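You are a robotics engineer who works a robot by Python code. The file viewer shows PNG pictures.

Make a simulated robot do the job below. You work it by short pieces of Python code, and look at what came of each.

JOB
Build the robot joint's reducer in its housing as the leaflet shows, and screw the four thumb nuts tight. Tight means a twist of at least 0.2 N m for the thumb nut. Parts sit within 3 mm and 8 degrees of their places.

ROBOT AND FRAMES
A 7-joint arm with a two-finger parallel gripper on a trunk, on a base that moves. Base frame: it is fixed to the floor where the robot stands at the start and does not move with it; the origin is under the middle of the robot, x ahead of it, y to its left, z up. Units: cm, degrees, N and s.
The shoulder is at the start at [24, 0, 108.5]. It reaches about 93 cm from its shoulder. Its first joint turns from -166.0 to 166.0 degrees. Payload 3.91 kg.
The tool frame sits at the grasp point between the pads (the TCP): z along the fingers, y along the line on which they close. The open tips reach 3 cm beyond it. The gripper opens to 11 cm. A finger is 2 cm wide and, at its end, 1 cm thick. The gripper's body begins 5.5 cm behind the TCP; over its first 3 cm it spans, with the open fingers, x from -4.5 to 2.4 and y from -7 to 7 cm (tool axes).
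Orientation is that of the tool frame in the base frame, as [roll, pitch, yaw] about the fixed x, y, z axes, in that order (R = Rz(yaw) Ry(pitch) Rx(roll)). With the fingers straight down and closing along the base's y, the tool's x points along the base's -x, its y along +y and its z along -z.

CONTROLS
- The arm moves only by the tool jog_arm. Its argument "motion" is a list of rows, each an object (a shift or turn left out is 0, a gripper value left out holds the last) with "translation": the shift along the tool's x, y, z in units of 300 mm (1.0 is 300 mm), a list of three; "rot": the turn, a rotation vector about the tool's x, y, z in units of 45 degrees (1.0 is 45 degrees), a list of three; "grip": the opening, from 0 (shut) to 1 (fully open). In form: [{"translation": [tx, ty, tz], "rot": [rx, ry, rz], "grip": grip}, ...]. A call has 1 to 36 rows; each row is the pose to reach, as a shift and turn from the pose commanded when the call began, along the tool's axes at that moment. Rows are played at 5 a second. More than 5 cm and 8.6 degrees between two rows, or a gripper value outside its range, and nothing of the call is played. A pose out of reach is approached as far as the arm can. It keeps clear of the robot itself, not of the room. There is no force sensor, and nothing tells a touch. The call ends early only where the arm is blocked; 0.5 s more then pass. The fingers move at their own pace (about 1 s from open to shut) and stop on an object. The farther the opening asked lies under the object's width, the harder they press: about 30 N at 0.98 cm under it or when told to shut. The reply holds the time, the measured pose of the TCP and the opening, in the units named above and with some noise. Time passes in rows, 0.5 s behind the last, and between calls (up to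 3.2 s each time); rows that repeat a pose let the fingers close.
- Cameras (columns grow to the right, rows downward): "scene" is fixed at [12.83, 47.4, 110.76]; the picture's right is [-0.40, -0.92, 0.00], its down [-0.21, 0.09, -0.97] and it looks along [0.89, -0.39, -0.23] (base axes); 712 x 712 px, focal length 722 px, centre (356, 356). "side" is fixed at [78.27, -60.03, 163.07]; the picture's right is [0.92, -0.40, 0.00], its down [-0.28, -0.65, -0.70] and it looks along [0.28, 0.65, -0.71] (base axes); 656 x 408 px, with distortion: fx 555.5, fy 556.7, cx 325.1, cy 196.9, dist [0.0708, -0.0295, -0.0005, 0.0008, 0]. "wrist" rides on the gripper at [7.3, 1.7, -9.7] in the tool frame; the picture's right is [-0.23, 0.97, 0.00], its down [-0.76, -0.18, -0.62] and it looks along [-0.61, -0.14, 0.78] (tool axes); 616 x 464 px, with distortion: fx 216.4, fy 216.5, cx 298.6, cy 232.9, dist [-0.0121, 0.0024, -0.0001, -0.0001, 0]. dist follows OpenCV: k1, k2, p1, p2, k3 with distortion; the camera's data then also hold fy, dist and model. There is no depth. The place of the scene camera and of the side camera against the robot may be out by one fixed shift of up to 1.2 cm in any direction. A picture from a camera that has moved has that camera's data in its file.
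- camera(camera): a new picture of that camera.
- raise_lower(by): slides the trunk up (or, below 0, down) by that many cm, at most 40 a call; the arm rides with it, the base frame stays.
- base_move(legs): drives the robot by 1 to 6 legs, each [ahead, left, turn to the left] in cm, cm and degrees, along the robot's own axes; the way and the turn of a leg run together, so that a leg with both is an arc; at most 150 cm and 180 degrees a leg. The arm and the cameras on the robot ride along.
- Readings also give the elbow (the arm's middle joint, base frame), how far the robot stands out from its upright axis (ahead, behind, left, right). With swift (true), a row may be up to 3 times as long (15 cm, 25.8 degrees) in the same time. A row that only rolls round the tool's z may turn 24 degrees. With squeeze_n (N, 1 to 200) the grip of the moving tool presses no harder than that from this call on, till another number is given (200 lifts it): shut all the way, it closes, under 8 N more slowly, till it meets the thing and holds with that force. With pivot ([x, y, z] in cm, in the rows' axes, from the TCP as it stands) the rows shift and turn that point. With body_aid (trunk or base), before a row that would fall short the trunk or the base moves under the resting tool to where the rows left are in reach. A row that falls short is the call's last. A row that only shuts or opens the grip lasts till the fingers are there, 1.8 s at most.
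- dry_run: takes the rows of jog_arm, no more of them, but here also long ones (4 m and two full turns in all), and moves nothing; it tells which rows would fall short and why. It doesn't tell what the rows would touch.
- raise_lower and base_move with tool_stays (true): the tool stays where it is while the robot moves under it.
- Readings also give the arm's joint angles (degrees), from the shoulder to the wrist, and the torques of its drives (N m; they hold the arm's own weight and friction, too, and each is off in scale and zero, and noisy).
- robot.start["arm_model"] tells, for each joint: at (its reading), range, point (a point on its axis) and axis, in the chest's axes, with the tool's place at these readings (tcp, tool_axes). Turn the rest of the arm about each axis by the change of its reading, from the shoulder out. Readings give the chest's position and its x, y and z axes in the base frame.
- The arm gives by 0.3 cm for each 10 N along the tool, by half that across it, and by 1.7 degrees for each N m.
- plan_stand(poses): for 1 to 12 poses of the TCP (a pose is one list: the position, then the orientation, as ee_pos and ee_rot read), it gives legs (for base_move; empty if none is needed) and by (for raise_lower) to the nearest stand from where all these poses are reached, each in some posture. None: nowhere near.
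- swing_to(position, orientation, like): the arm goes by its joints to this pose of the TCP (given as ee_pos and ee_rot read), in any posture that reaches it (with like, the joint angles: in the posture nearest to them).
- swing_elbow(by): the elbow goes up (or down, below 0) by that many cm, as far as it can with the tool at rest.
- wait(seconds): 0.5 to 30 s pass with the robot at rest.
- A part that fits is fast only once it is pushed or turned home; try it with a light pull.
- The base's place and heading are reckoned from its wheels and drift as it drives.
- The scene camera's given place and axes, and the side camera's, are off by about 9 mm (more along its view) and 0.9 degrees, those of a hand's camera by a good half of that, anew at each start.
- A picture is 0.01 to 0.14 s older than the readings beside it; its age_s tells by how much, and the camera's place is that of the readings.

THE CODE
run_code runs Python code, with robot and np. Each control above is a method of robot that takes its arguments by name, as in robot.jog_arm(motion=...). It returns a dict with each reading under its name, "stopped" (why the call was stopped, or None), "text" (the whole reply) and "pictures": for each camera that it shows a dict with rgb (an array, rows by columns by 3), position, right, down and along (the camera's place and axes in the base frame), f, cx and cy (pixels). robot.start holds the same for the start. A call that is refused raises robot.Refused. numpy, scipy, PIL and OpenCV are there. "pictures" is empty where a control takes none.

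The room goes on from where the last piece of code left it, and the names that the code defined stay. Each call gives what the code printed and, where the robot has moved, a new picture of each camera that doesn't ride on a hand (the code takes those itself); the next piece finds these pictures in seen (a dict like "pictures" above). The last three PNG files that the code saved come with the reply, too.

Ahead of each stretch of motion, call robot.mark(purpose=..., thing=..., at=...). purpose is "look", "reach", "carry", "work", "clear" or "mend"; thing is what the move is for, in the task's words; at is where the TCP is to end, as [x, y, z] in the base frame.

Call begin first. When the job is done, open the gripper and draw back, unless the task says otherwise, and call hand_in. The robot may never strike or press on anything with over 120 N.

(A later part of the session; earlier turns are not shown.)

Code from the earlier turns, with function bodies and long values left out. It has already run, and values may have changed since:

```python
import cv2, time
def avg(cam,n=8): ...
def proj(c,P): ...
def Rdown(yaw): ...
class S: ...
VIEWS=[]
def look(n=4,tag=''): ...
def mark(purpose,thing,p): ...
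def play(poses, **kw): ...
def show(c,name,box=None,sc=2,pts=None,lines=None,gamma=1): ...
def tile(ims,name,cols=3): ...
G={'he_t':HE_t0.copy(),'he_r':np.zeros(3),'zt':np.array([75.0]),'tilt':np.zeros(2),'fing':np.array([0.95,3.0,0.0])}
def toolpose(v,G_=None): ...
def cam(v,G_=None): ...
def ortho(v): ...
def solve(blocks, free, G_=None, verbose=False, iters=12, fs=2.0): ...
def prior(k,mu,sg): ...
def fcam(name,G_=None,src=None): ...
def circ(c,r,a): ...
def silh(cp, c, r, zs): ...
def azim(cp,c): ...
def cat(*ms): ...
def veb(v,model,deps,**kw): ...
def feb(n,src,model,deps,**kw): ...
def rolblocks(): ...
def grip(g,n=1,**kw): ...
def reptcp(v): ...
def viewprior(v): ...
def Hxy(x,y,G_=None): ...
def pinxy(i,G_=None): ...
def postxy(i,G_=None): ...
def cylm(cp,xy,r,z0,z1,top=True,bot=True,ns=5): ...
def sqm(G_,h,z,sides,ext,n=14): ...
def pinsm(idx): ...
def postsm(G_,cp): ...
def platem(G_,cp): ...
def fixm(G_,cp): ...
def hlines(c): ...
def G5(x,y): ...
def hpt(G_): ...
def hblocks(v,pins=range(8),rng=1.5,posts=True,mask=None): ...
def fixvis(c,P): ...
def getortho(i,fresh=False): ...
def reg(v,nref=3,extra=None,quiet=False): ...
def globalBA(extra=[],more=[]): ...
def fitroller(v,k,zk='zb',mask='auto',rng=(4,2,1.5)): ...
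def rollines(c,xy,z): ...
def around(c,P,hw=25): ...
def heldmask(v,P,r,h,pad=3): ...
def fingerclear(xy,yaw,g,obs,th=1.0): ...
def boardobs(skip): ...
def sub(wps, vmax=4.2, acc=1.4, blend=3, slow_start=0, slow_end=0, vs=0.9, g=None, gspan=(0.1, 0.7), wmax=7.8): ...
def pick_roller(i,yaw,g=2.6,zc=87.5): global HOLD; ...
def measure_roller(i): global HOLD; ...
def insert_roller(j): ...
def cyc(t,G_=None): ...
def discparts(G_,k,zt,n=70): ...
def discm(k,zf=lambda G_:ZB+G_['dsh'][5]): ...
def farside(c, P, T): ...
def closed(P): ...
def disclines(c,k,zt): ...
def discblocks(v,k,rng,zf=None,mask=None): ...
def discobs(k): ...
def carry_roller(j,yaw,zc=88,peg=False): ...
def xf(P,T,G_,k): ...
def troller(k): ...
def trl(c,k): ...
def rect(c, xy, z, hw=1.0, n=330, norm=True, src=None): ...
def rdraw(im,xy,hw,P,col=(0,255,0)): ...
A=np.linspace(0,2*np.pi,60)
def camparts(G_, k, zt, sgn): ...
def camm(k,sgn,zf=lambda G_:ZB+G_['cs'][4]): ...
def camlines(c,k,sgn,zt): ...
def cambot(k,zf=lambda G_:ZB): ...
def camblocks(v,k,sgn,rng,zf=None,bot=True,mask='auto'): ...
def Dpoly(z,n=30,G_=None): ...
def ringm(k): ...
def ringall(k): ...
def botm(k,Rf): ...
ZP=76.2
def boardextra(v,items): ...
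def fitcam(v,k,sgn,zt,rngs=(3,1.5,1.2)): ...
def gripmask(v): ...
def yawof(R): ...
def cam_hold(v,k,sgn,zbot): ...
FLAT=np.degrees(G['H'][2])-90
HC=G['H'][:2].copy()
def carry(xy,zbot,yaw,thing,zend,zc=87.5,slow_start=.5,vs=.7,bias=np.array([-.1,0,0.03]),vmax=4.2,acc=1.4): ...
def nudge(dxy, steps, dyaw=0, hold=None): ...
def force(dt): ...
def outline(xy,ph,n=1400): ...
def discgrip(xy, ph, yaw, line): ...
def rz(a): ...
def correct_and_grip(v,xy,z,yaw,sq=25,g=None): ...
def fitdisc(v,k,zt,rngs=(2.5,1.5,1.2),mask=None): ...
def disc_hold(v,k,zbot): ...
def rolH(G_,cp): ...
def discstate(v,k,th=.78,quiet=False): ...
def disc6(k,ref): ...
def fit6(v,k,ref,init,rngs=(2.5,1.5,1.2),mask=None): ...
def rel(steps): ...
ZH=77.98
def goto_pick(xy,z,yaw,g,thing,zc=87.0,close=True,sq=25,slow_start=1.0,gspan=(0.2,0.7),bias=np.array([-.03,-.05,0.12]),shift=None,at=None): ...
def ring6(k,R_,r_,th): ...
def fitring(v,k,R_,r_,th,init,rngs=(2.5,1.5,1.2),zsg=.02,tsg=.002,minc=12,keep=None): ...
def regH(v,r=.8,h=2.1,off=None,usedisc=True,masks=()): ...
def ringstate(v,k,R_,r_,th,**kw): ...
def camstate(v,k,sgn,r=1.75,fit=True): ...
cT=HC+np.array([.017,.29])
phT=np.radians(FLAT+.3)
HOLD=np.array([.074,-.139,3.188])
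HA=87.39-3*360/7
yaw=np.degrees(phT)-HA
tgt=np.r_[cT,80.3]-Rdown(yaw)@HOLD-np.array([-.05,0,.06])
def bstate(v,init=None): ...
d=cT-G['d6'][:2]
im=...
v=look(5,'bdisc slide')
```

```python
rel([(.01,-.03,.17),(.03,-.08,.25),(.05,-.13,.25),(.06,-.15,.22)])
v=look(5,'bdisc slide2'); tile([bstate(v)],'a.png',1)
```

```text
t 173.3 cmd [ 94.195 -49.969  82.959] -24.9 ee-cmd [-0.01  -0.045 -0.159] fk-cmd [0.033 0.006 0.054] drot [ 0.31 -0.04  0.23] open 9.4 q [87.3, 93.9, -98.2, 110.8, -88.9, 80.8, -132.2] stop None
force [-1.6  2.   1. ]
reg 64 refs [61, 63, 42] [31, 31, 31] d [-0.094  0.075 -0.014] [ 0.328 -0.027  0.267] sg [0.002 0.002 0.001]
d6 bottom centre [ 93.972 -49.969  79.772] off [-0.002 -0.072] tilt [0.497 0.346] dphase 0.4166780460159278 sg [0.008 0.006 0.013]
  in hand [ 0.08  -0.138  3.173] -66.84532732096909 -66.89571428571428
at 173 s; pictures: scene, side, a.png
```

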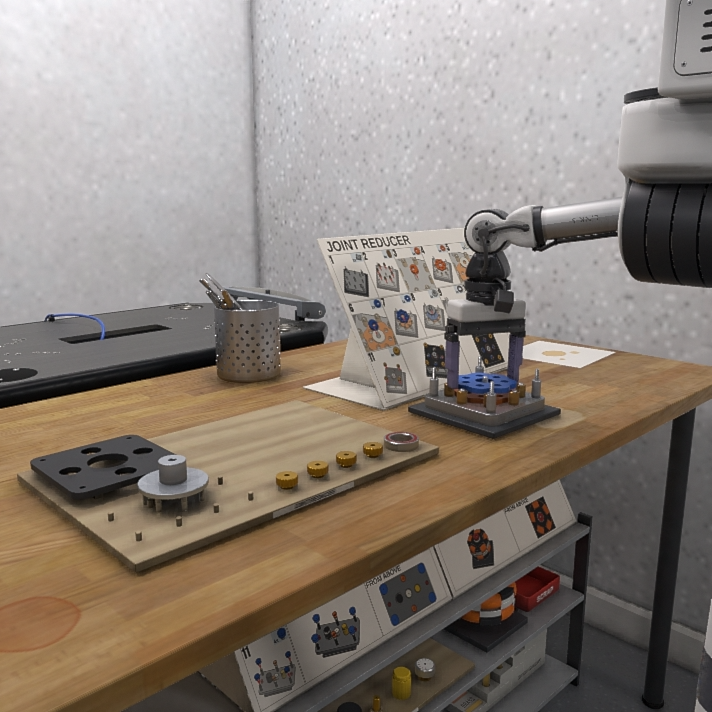

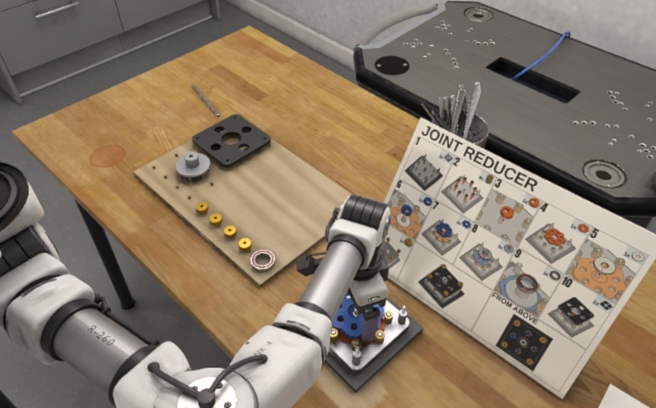

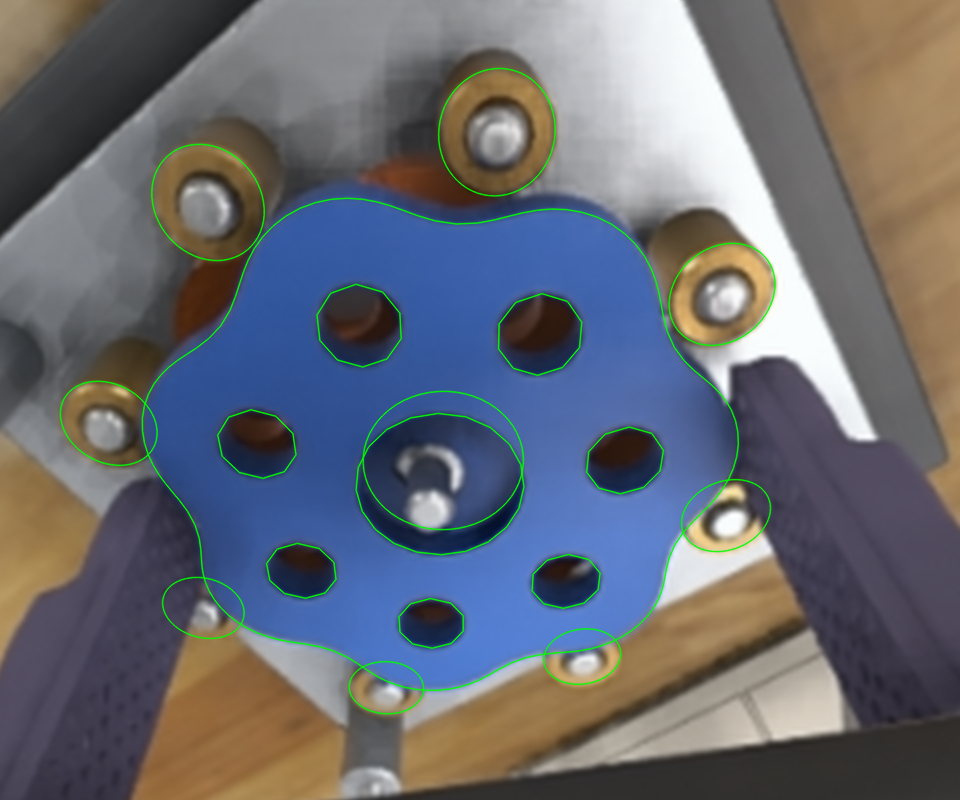

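```python
f=rel([(0,.04,-.12),(0,.07,-.35),(0,.08,-.58),(0,.08,-.7)])
v=look(5,'bdisc down'); im=bstate(v)
if f[2]<8 and G['d6'][2]<79.3:
    mark('clear','blue disc',S.p+[0,0,6]); grip(10.2)
    v=look(5,'bdisc released'); im=bstate(v,np.r_[cT,79.08,0,0,phT])
tile([im],'a.png',1)
```

```text
t 174.3 cmd [ 94.195 -49.889  82.259] -24.9 ee-cmd [-0.013 -0.188  0.101] fk-cmd [ 0.074 -0.035  0.187] drot [ 0.27 -0.13  0.13] open 9.4 q [87.1, 93.5, -98.8, 110.8, -89.7, 80.4, -131.8] stop None
force [-0.5 -0.1 -0.6]
reg 65 refs [43, 64, 44] [30, 29, 29] d [-0.027  0.022  0.138] [ 0.199 -0.07   0.195] sg [0.002 0.002 0.001]
d6 bottom centre [ 94.04  -49.952  79.23 ] off [ 0.067 -0.055] tilt [0.337 0.343] dphase 0.2923561775587756 sg [0.008 0.006 0.013]
  in hand [ 0.079 -0.141  3.166] -66.89816401273534 -66.89571428571428
t 175.1 cmd [ 94.195 -49.889  82.259] -24.9 ee-cmd [-0.    -0.182  0.111] fk-cmd [ 0.077 -0.078  0.224] drot [ 0.27 -0.13  0.13] open 10.16 q [87.1, 93.6, -98.8, 110.8, -89.7, 80.4, -131.8] stop None
reg 66 refs [65, 43, 44] [28, 28, 27] d [-0.008  0.033  0.116] [ 0.177 -0.063  0.185] sg [0.002 0.002 0.001]
d6 bottom centre [ 94.056 -49.936  79.193] off [ 0.083 -0.04 ] tilt [0.1   0.221] dphase 0.23479217307465644 sg [0.007 0.005 0.011]
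  in hand [ 0.084 -0.137  3.182] -66.94568508991375 -66.89571428571428
at 175 s; pictures: scene, side, a.png
```

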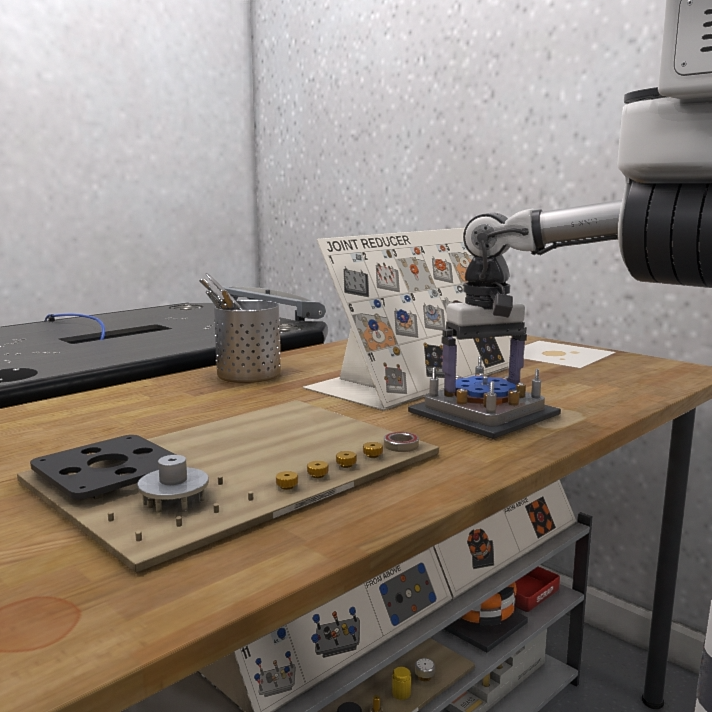

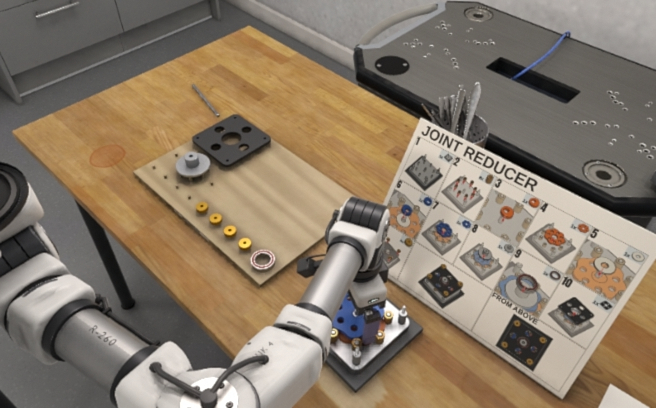

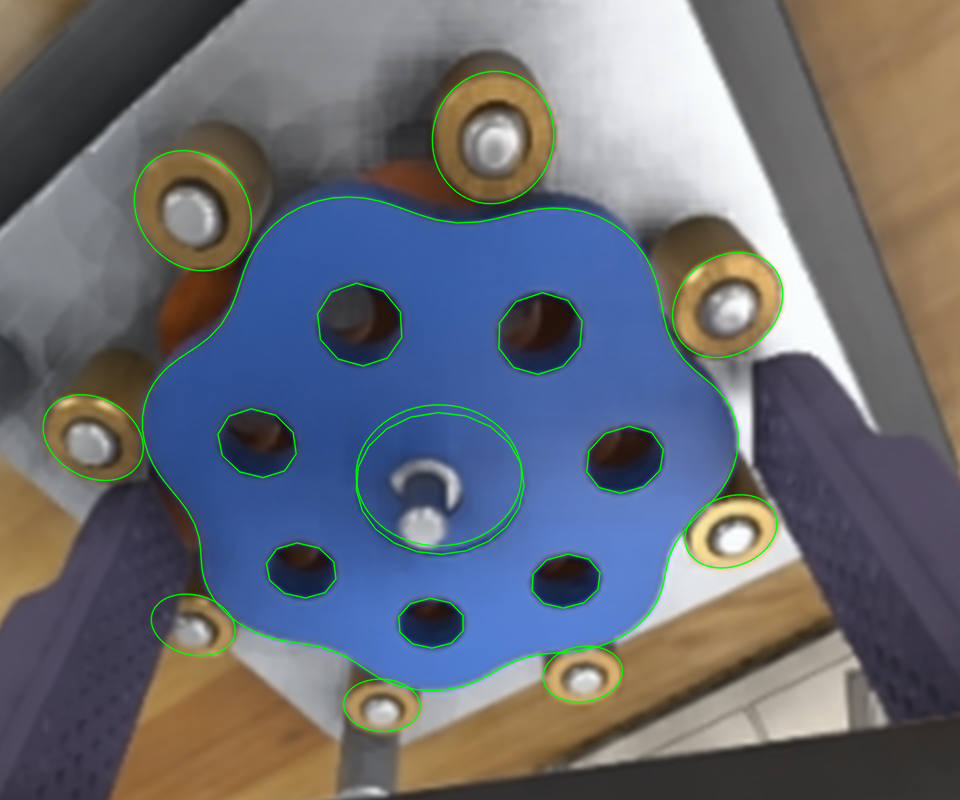

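```python
BD=G['d6'].copy(); v=VIEWS[66]; c=cam(v)
im=rect(c,HC,79.95,1.1,400); rdraw(im,HC,1.1,Dpoly(79.95))
SC2=avg('scene',10); SD2=avg('side',10)
G['hub']=np.array([*G['P_hub'][:2],np.radians(-90)]); G['hs']=np.array([3.8,78.25,78.65,1.5,80.95,0.43,3.1,0.28])  # flange R, flange bottom z, top z, boss R, top z, bore r, pin circle, pin r
def hubpin(G_,k,i): a=G_[k][2]+i*2*np.pi/7; return G_[k][:2]+G_['hs'][6]*np.array([np.cos(a),np.sin(a)])
def hublines(c,k='hub',dz=0,pins=True):
    R,z0,z1,rb,z2,r,pc,pr=G['hs']; xy=G[k][:2]
    L=[circ((*xy,z+dz),r_,A)[0] for z,r_ in [(z0,R),(z1,R),(z1,rb),(z2,rb),(z2,r)]]
    if pins: L+=[circ((*hubpin(G,k,i),z+dz),pr,A)[0] for i in range(7) for z in (ZP,)]
    return [proj(c,l) for l in L]
cs=fcam('sc',src=SC2); cd=fcam('sd',src=SD2)
tile([show(cs,None,(130,445,220,520),8,lines=hublines(cs)),show(cd,None,(168,143,218,190),12,lines=hublines(cd)),show(cs,None,(130,445,220,520),8,gamma=.7),show(cd,None,(168,143,218,190),12,gamma=.8)],'a.png',2)
ims=[im]
for i in (2,3,17,20,29,30):
    c=cam(VIEWS[i]); x,y=proj(c,[*G['hub'][:2],77]); print(i,x,y)
    ims.append(show(c,None,(x-65,y-65,x+65,y+65),3,lines=hublines(c),gamma=.6))
tile(ims,'b.png',4)
```

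```text
2 340.1862699963349 252.82725147843522
3 354.44217037933186 283.2736446829102
17 108.1694400775026 40.202385991379344
20 138.5559824586799 129.42100662749584
29 408.77821342193903 236.55226527973883
30 416.2122622342173 244.3323808174991
at 175 s; pictures: a.png, b.png
```

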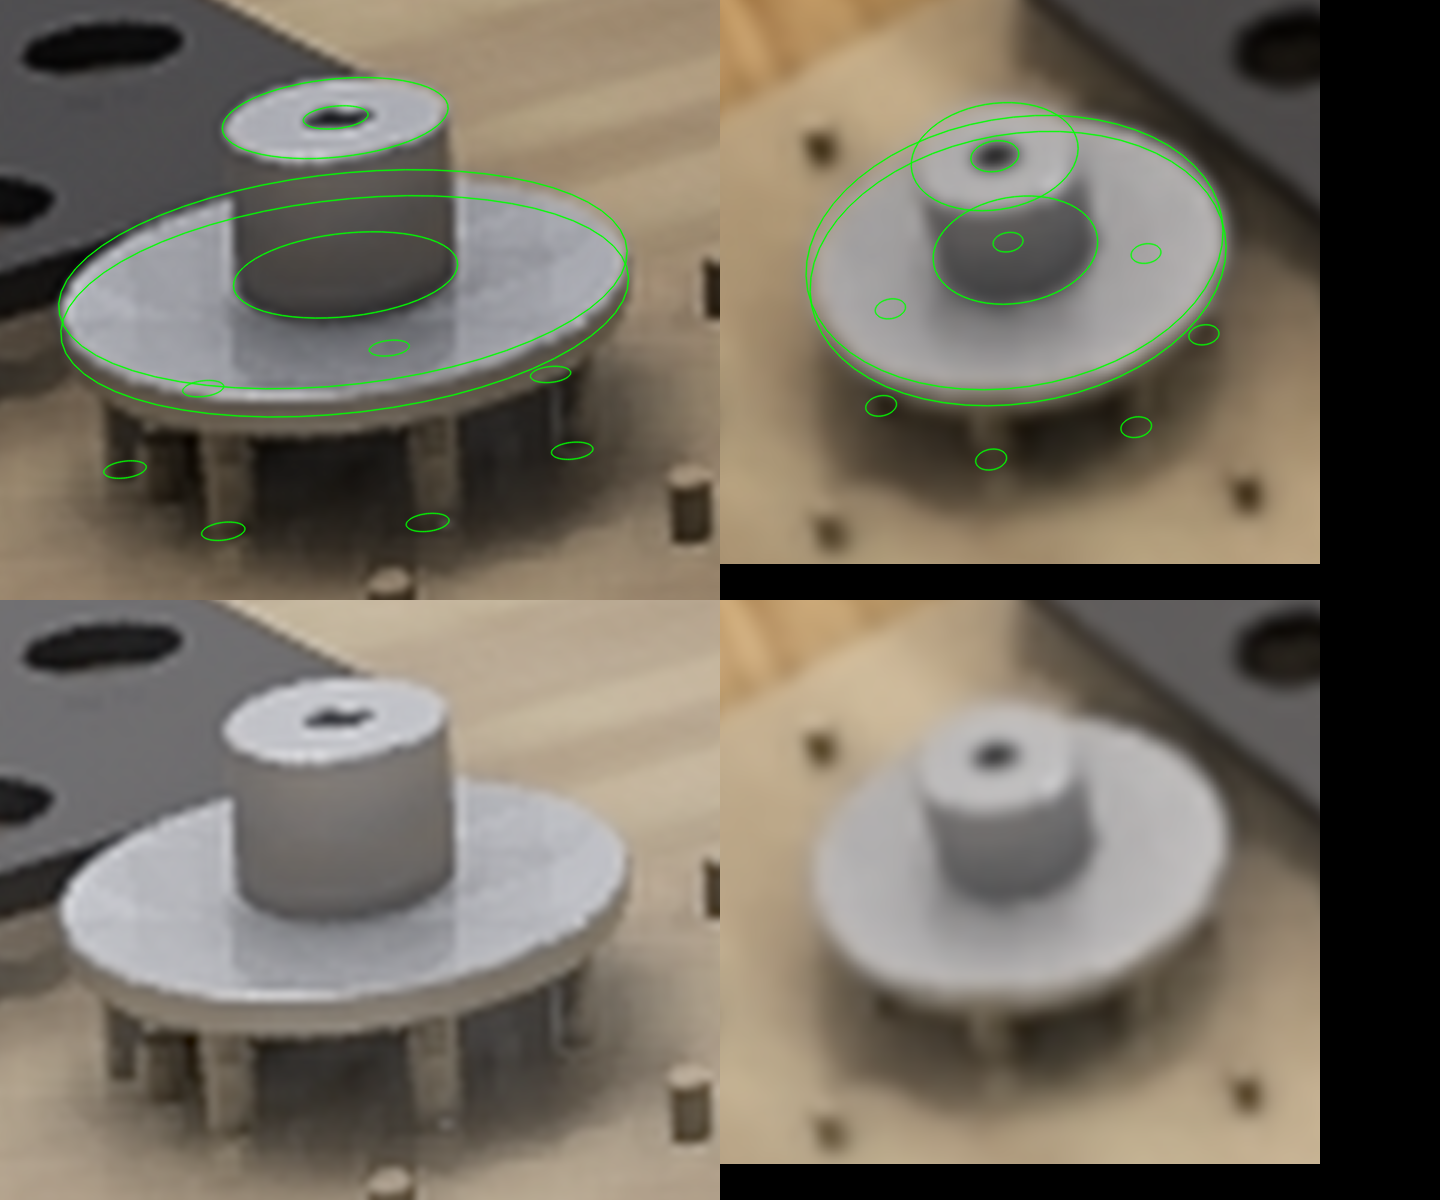

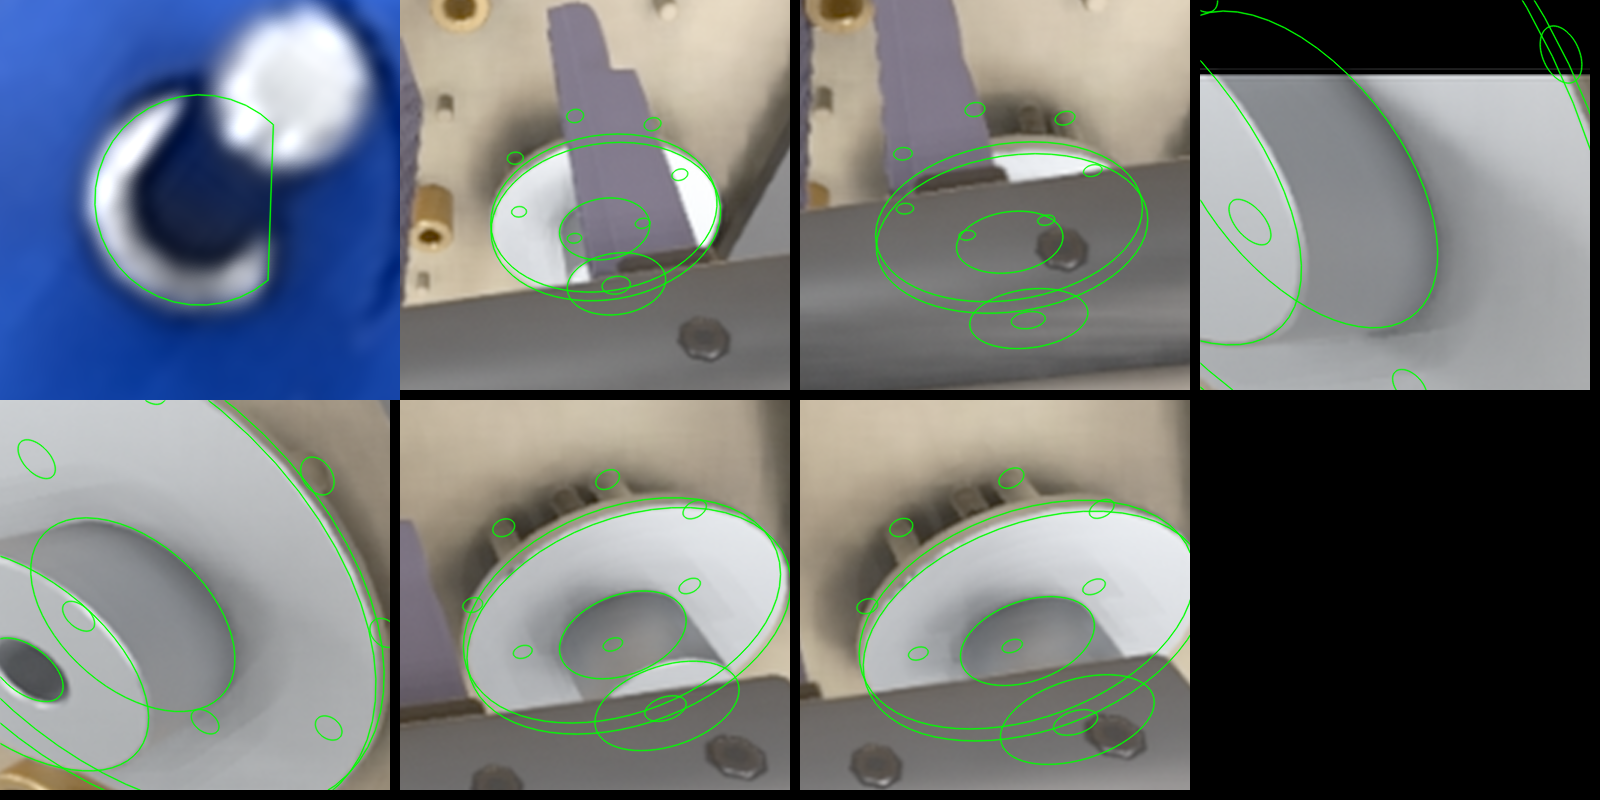

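```python
G['hs']=np.array([3.75,78.0,78.5,1.48,80.95,0.43,3.1,0.3]); G['hub'][2]=np.radians(-88.5)
def hubm(k,dzf=lambda G_:0,boss=True):
    def m(G_,cp):
        R,z0,z1,rb,z2,r,pc,pr=G_['hs']; xy=G_[k][:2]; dz=dzf(G_); a0=azim(cp,xy)
        ms=[circ((*xy,z1+dz),R,a0+np.linspace(1.3,2*np.pi-1.3,30)),circ((*xy,z2+dz),r,np.arange(12)*np.pi/6),circ((*xy,z2+dz),rb,np.arange(20)*np.pi/10)]
        return cat(*ms)
    return m
def hubside(k): return lambda G_,cp:cat(circ((*G_[k][:2],G_['hs'][1]),G_['hs'][0],azim(cp,G_[k])+np.linspace(-1,1,14)),circ((*G_[k][:2],G_['hs'][2]),G_['hs'][0],azim(cp,G_[k])+np.linspace(-1,1,14)),silh(cp,G_[k][:2],G_['hs'][3],np.linspace(79,80.5,5)))
def hubpins(k,idx,z0,z1): return lambda G_,cp:cat(*[silh(cp,hubpin(G_,k,i),G_['hs'][7],np.linspace(z0,z1,6)) for i in idx])
def nearpins(cp,k,lim): return [i for i in range(7) if abs(np.angle(np.exp(1j*(G[k][2]+i*2*np.pi/7-azim(cp,G[k])))))<lim]
for rng in (2,1.5,1.0):
    B=[veb(VIEWS[i],hubm('hub'),['hub','hs'],rng=rng,minc=8) for i in (20,23,26,29,30,1)]
    B+=[feb(n,src,m,['hub','hs'],rng=min(rng,1.3),sg=.4) for n,src in [('sc',SC2),('sd',SD2)] for m in (hubm('hub'),hubside('hub'))]
    sg=solve(B+[prior('hs',G['hs'].copy(),[9]*6+[1e-3]*2),prior('hub',G['hub'].copy(),[9,9,1e-4])],['hub','hs'])
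print(G['hub'],G['hs'],sg)
for name,getc,img,z0,z1 in [('sc',lambda G_:fcam('sc',G_),SC2['rgb'].astype(np.float32),76.7,77.3),('29',lambda G_:cam(VIEWS[29],G_),VIEWS[29]['img'],76.3,76.9),('30',lambda G_:cam(VIEWS[30],G_),VIEWS[30]['img'],76.3,76.9)]:
    c=getc(G); idx=nearpins(c['position'],'hub',1.5 if name=='sc' else .9)
    # unroll the pin circle
    az=np.radians(np.arange(-100,100,.25))+azim(c['position'],G['hub']); zz=np.linspace(78.1,76,120)
    P=np.stack(np.broadcast_arrays(G['hub'][0]+3.1*np.cos(az)[None],G['hub'][1]+3.1*np.sin(az)[None],zz[:,None]),-1)
    im=cv2.remap(img,proj(c,P.reshape(-1,3)).reshape(120,-1,2).astype(np.float32),None,cv2.INTER_CUBIC); im=np.clip(im*1.8,0,255).astype(np.uint8); im=cv2.resize(im,None,fx=1.8,fy=1.8)
    for i in range(7):
        a=np.angle(np.exp(1j*(G['hub'][2]+i*2*np.pi/7-az[400]))); x=int(round((np.degrees(a)+100)*4*1.8))
        cv2.line(im,(x,0),(x,30),(0,255,0),1); cv2.line(im,(x,195),(x,216),(0,255,0),1)
    ims=[im] if name=='sc' else ims+[im]
tile(ims,'a.png',1)
```

```text
[97.251  2.545 -1.545] [ 3.761 77.962 78.524  1.464 80.91   0.449  3.1    0.3  ] {'hub': array([0.002, 0.002, 0.   ]), 'hs': array([0.003, 0.013, 0.006, 0.002, 0.004, 0.002, 0.001, 0.001])}
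at 175 s; pictures: a.png
```

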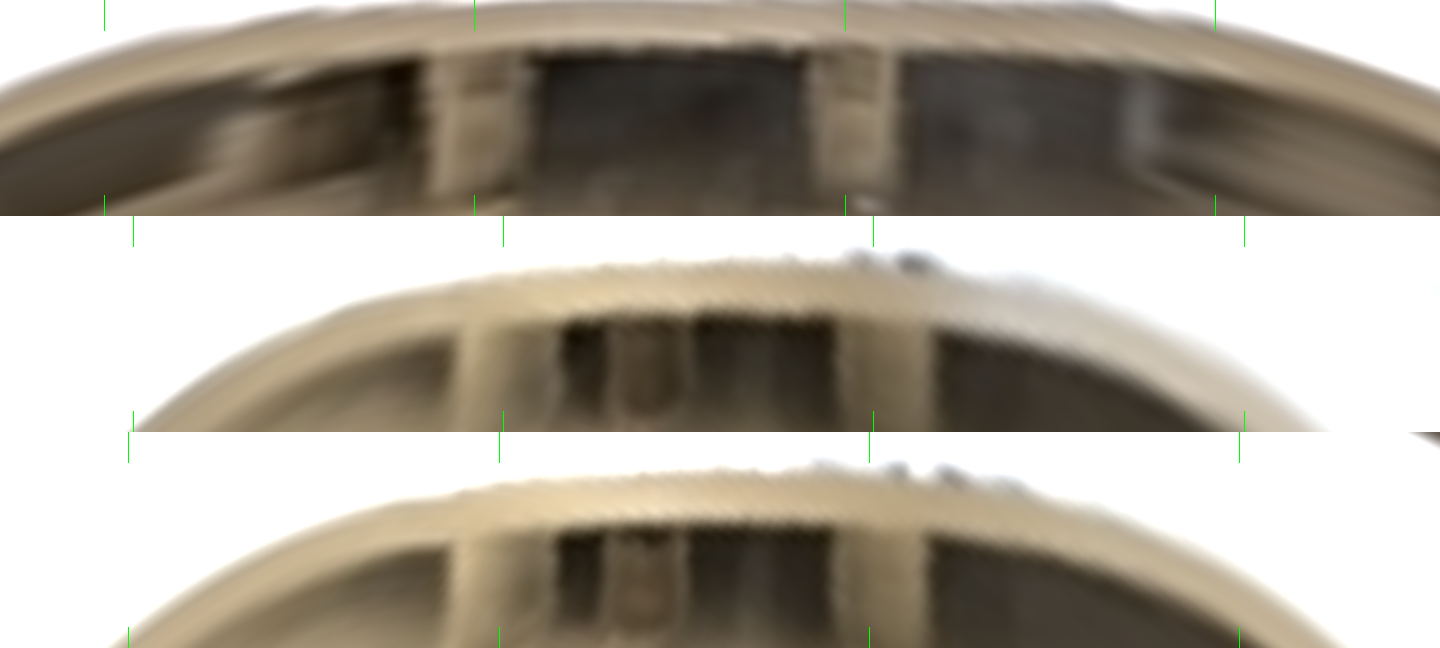

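```python
G['hub'][2]=np.radians(-87.4)
G['bdp']=np.array([BD[0],BD[1],BD[5],G['bd'][3]]); TOPDISC=[('bdp',BD[2]+.78)]
goto_pick(G['hub'][:2],82.0,-70,4.4,'output hub',zc=87.5,slow_start=1.3,gspan=(.2,.7),sq=30)
v=look(6,'hub gripped'); reg(v)
def fithub(v,k,dz,rngs=(2.5,1.5,1.0)):
    for rng in rngs:
        b=veb(v,hubm(k,lambda G_:dz),[k],rng=rng,minc=5); solve([b,prior(k,G[k].copy(),[9,9,1e-5])],[k],fs=1.)
    return b
G['hubh']=G['hub'].copy(); b=fithub(v,'hubh',0); p,R=toolpose(v)
print('before',R.T@(np.r_[G['hub'][:2],ZP]-p),'now',R.T@(np.r_[G['hubh'][:2],ZP]-p)); c=cam(v)
tile([show(c,None,(230,120,380,280),4.5,pts=b[0].pts,lines=hublines(c,'hubh')),show(c,None,(230,120,380,280),4.5,gamma=.8)],'a.png',2)
```

```text
t 180.2 cmd [97.281  2.595 81.88 ] -70.0 ee-cmd [ 0.084 -0.067 -0.06 ] fk-cmd [ 0.116 -0.13  -0.085] drot [ 0.03 -0.09  0.1 ] open 2.9 q [16.9, 94.5, -101.1, 101.8, -87.9, 78.2, -25.8] stop None
reg 67 refs [1, 23, 3] [15, 10, 7] d [ 0.038 -0.063  0.018] [-0.006 -0.037  0.13 ] sg [0.014 0.017 0.025]
before [ 0.038 -0.063  5.698] now [ 0.011 -0.014  5.698]
at 180 s; pictures: scene, side, a.png
```

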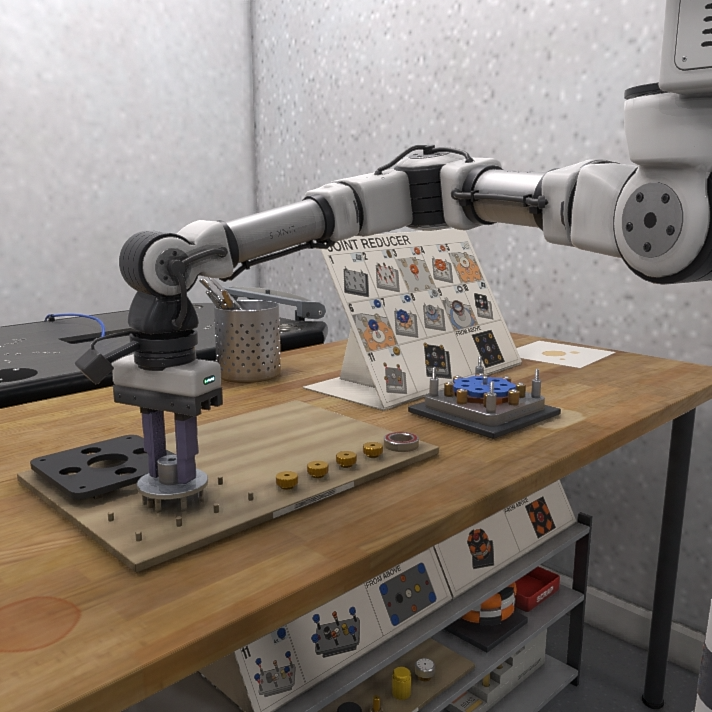

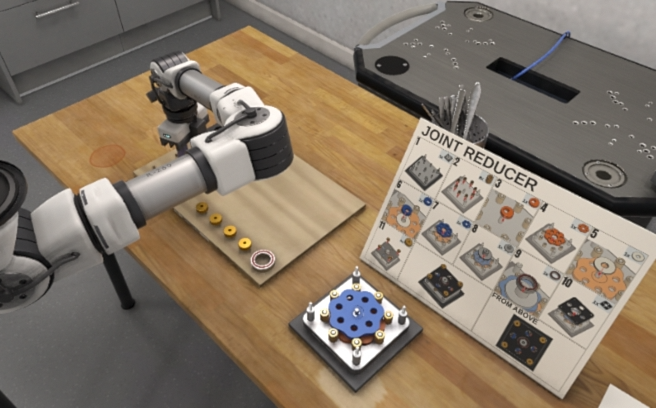

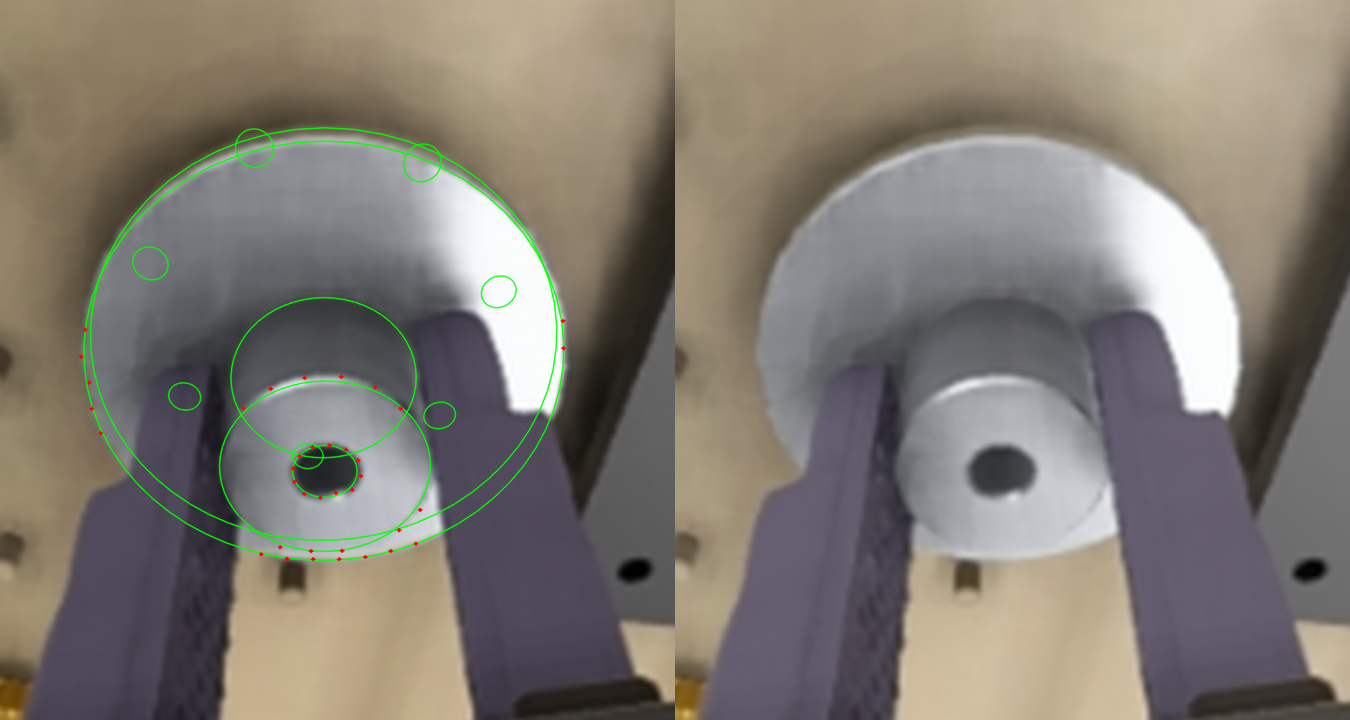

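```python
SC3=avg('scene',10); SD3=avg('side',8)
def unroll(c,img,xy,ph,ztop,zbot,gain=1.8,lim=100):
    az=np.radians(np.arange(-lim,lim,.25))+azim(c['position'],xy); zz=np.linspace(ztop,zbot,120)
    P=np.stack(np.broadcast_arrays(xy[0]+3.1*np.cos(az)[None],xy[1]+3.1*np.sin(az)[None],zz[:,None]),-1)
    im=cv2.remap(img.astype(np.float32),proj(c,P.reshape(-1,3)).reshape(120,-1,2).astype(np.float32),None,cv2.INTER_CUBIC); im=np.clip(im*gain,0,255).astype(np.uint8); im=cv2.resize(im,None,fx=1.8,fy=1.8)
    for i in range(7):
        a=np.angle(np.exp(1j*(ph+i*2*np.pi/7-az[len(az)//2]))); x=int(round((np.degrees(a)+lim)*4*1.8))
        cv2.line(im,(x,0),(x,50),(0,255,0),1); cv2.line(im,(x,185),(x,216),(0,255,0),1)
    return im
u1=unroll(fcam('sc'),SC3['rgb'],G['hubh'][:2],G['hub'][2],78.1,76)
p,R=toolpose(VIEWS[-1]); HOLD=R.T@(np.r_[G['hubh'][:2],ZP]-p); HA=-87.4-yawof(R); PH=FLAT+.66; hT=HC+np.array([.025,-.01])
carry(hT,80.5,PH-HA,'output hub',78.2,zc=89.6,slow_start=1.2,vs=.7,bias=np.array([-.05,-.03,.06]))
v=look(6,'hub over'); regH(v,r=3.9,h=4.7); p,R=toolpose(v); bot=p+R@HOLD
G['hubh']=np.r_[bot[:2],np.radians(yawof(R)+HA)]; b=fithub(v,'hubh',bot[2]-ZP); print('in hand',R.T@(np.r_[G['hubh'][:2],bot[2]]-p),HOLD,'tips',bot,'off',G['hubh'][:2]-hT,np.degrees(G['hubh'][2]),PH)
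SC4=avg('scene',12); cs=fcam('sc',src=SC4); c=cam(v)
u2=unroll(cs,SC4['rgb'],G['hubh'][:2],G['hubh'][2],bot[2]+1.9,bot[2]-.2,1.4); tile([u1,u2],'b.png',1)
tile([show(cs,None,(445,345,525,405),9,lines=hublines(cs,'hubh',bot[2]-ZP)),show(cs,None,(445,345,525,405),9),show(c,None,(220,110,380,260),4.5,lines=hublines(c,'hubh',bot[2]-ZP)+disclines(c,'bdp',79.97)),show(c,None,(220,110,380,260),4.5)],'a.png',2)
```

```text
t 184.8 cmd [ 94.048 -50.173  86.138] -74.0 ee-cmd [-0.018  0.037  0.012] fk-cmd [-0.003 -0.076 -0.085] drot [-0.16 -0.15  0.04] open 2.9 q [88.0, 96.9, -95.4, 111.2, -85.5, 82.4, -83.5] stop None
reg 68 refs [24, 54, 55] [9, 9, 8] d [-0.044 -0.03  -0.061] [-0.003 -0.066  0.152] sg [0.008 0.005 0.009]
in hand [0.026 0.017 5.698] [ 0.011 -0.014  5.698] tips [ 93.994 -50.196  80.379] off [0.038 0.023] -91.41458138485763 -91.56623811719972
at 185 s; pictures: scene, side, b.png, a.png
```

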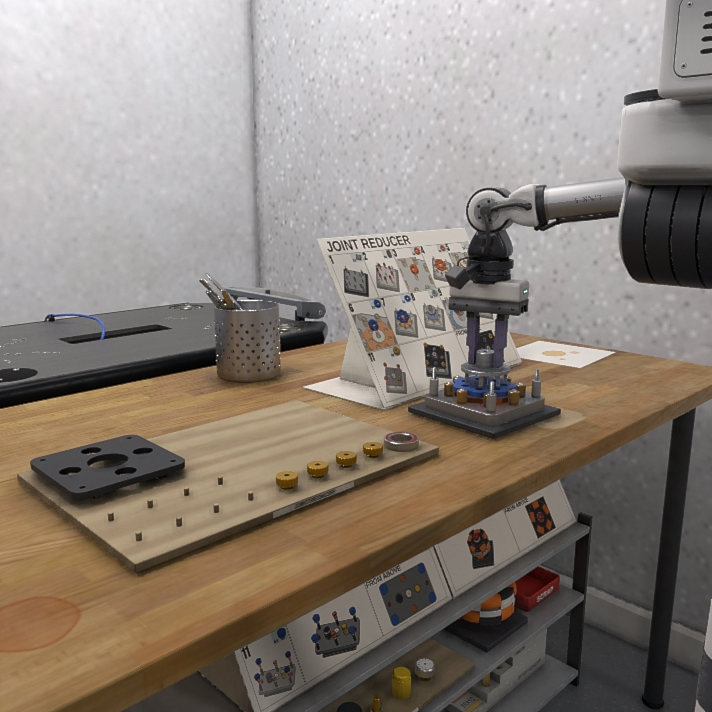

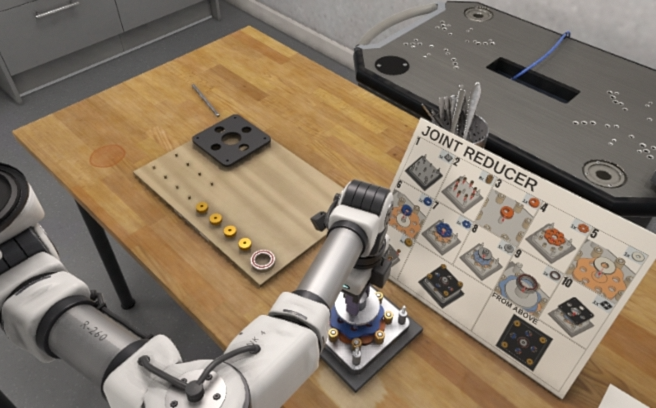

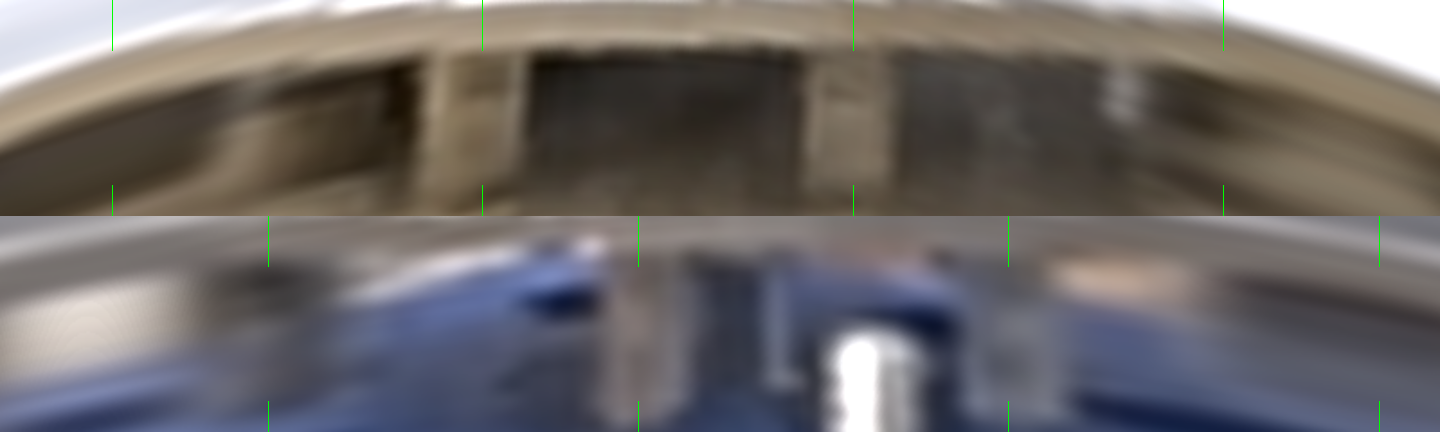

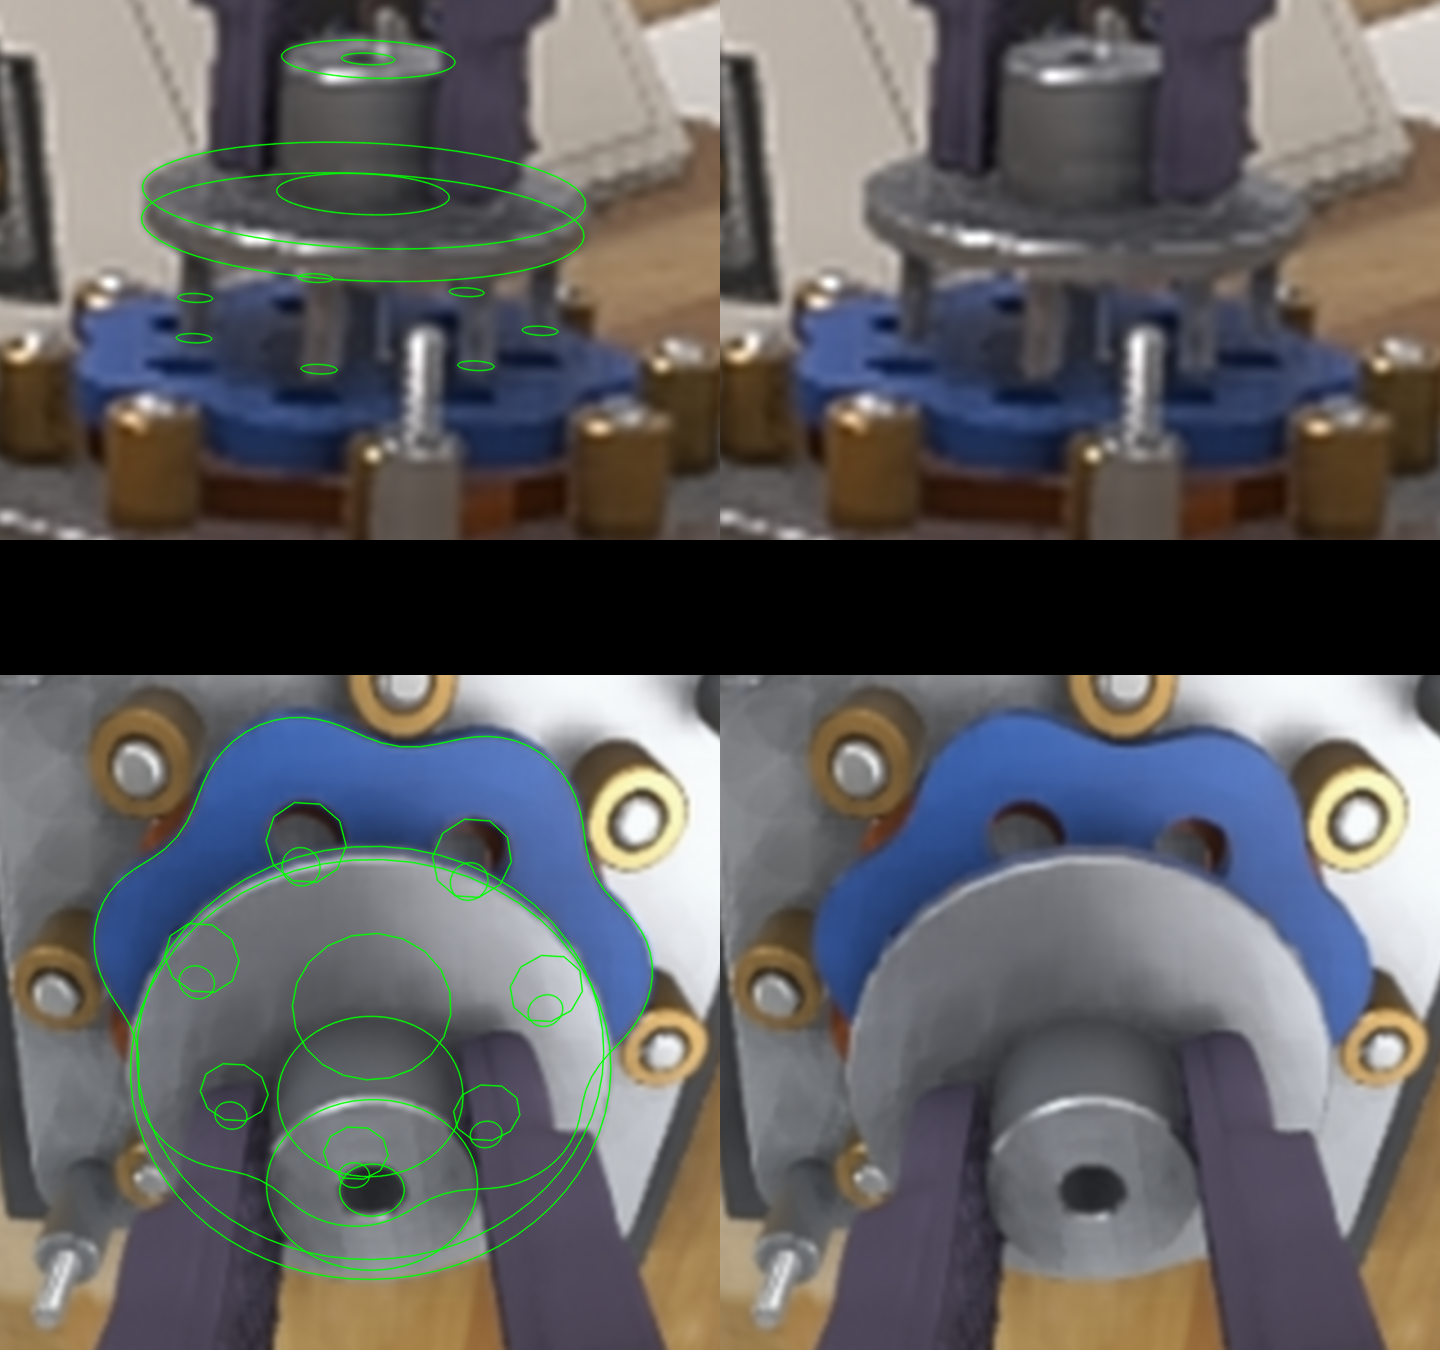

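```python
HOLD=np.array([.018,0,5.698]); TQ0=np.array(S.last['joint torques'])
def hubstate(v):
    regH(v,r=3.9,h=4.7); p,R=toolpose(v); bot=p+R@HOLD; G['hubh']=np.r_[bot[:2],np.radians(yawof(R)+HA)]; b=fithub(v,'hubh',bot[2]-ZP)
    print('in hand',R.T@(np.r_[G['hubh'][:2],bot[2]]-p),'tips',bot,'off',bot[:2]-hT,'phase',np.degrees(G['hubh'][2])-PH); c=cam(v)
    return bot,show(c,None,(220,110,380,260),4,lines=hublines(c,'hubh',bot[2]-ZP,False)+disclines(c,'bdp',79.97)[:1])
dt=nudge(np.array([-.028,-.012]),[.12,.35,.62,.88,1.0])
v=look(5,'hub in blue'); bot,im=hubstate(v); ims=[im]
if force(dt)[2]<3 and np.linalg.norm(bot[:2]-hT)<.13:
    D=bot[2]-78.98; dt=nudge(hT-bot[:2],[.06,D*.5,D]); v=look(5,'hub on tip'); bot,im=hubstate(v); ims.append(im)
tile(ims,'a.png',2)
```

```text
t 186.0 cmd [ 94.02  -50.185  85.138] -74.0 ee-cmd [-0.022 -0.003 -0.018] fk-cmd [-0.097  0.025 -0.052] drot [-0.19 -0.06  0.04] open 2.9 q [88.0, 96.3, -96.4, 111.5, -86.5, 81.7, -83.2] stop None
dtorque [ 0.38 -0.75 -0.15  0.08 -0.08 -0.12 -0.06] force [-0.3  0.2  1.2]
reg 69 refs [68, 24, 54] [8, 8, 8] d [-0.161  0.088  0.013] [-0.06  -0.01   0.158] sg [0.007 0.004 0.008]
in hand [0.055 0.021 5.698] tips [ 93.855 -50.086  79.453] off [-0.127  0.11 ] phase 0.15802020867479882
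at 186 s; pictures: scene, side, a.png
```

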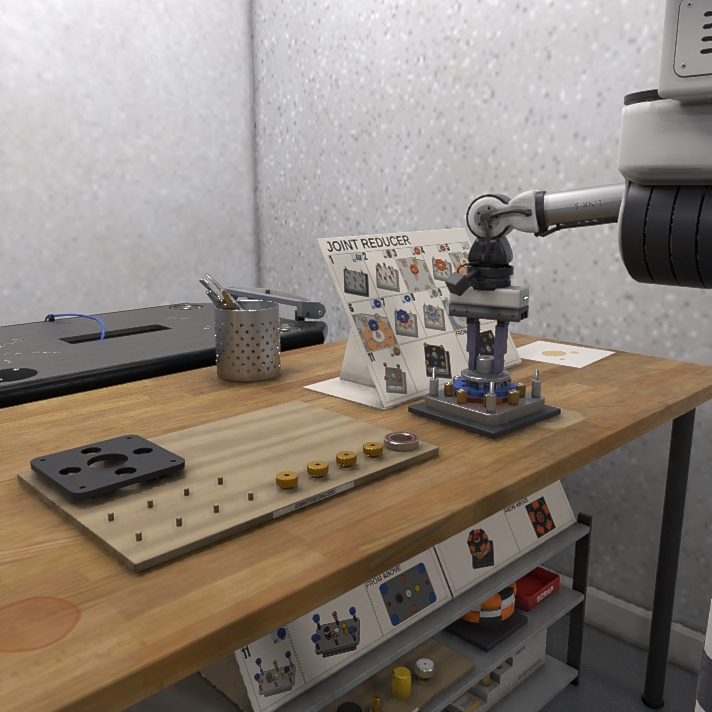

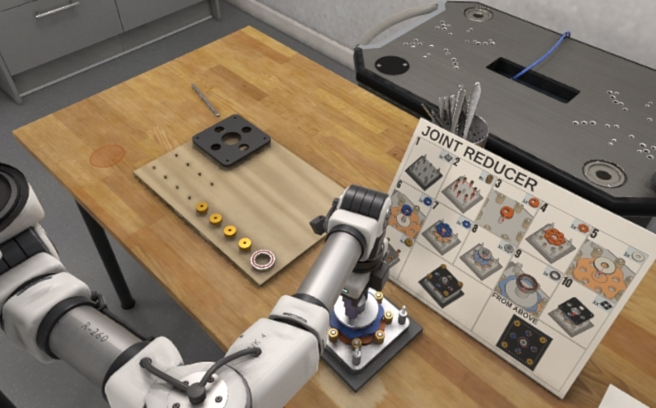

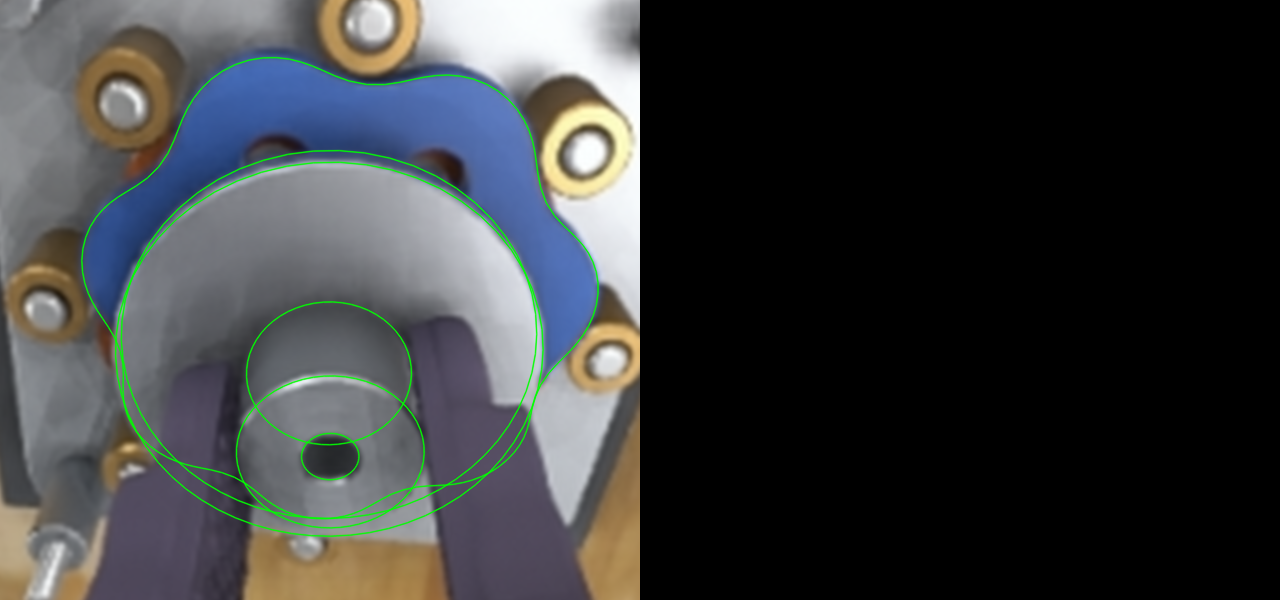

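```python
dt=nudge(np.array([.115,-.12]),[.03,.12,.3,.48])
v=look(5,'hub on tip'); bot,im=hubstate(v); ims=[im]; f=force(np.array(S.last['joint torques'])-TQ0); print(f)
if f[2]<3.5 and np.linalg.norm(bot[:2]-hT)<.12:
    D=bot[2]-78.5; dt=nudge((hT-bot[:2])*.7,[.08,D*.55,D]); v=look(5,'hub in orange'); bot,im=hubstate(v); ims.append(im); print(force(np.array(S.last['joint torques'])-TQ0))
tile(ims,'a.png',len(ims))
```

```text
t 187.1 cmd [ 94.135 -50.305  84.658] -74.0 ee-cmd [-0.084  0.032 -0.038] fk-cmd [-0.065  0.042 -0.016] drot [-0.15  0.16  0.14] open 2.9 q [87.6, 96.0, -96.9, 111.0, -86.9, 81.6, -83.2] stop None
dtorque [-1.19 -0.78 -0.02  0.13 -0.04 -0.63  0.06] force [-2.9 -1.1  2.1]
reg 70 refs [69, 68, 24] [8, 8, 8] d [-0.117  0.058  0.01 ] [0.016 0.189 0.032] sg [0.007 0.006 0.008]
in hand [0.052 0.026 5.698] tips [ 93.994 -50.228  78.97 ] off [ 0.013 -0.032] phase 0.03256683496688595
[-3.3 -0.9  3.3]
t 188.0 cmd [ 94.126 -50.283  84.188] -74.0 ee-cmd [-0.115  0.1   -0.048] fk-cmd [-0.083 -0.01  -0.017] drot [-0.    0.    0.14] open 2.9 q [87.7, 95.7, -97.4, 111.0, -87.3, 81.1, -83.3] stop None
dtorque [ 0.52  0.89  0.29 -0.55  0.03  0.52 -0.06] force [ 1.8  0.9 -2.3]
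reg 71 refs [70, 69, 68] [8, 8, 8] d [-0.121  0.068  0.055] [-0.007  0.003  0.137] sg [0.007 0.004 0.008]
in hand [0.036 0.019 5.698] tips [ 94.    -50.198  78.545] off [ 0.018 -0.002] phase 0.13664061177084363
[-1.4  0.   1.1]
at 188 s; pictures: scene, side, a.png
```

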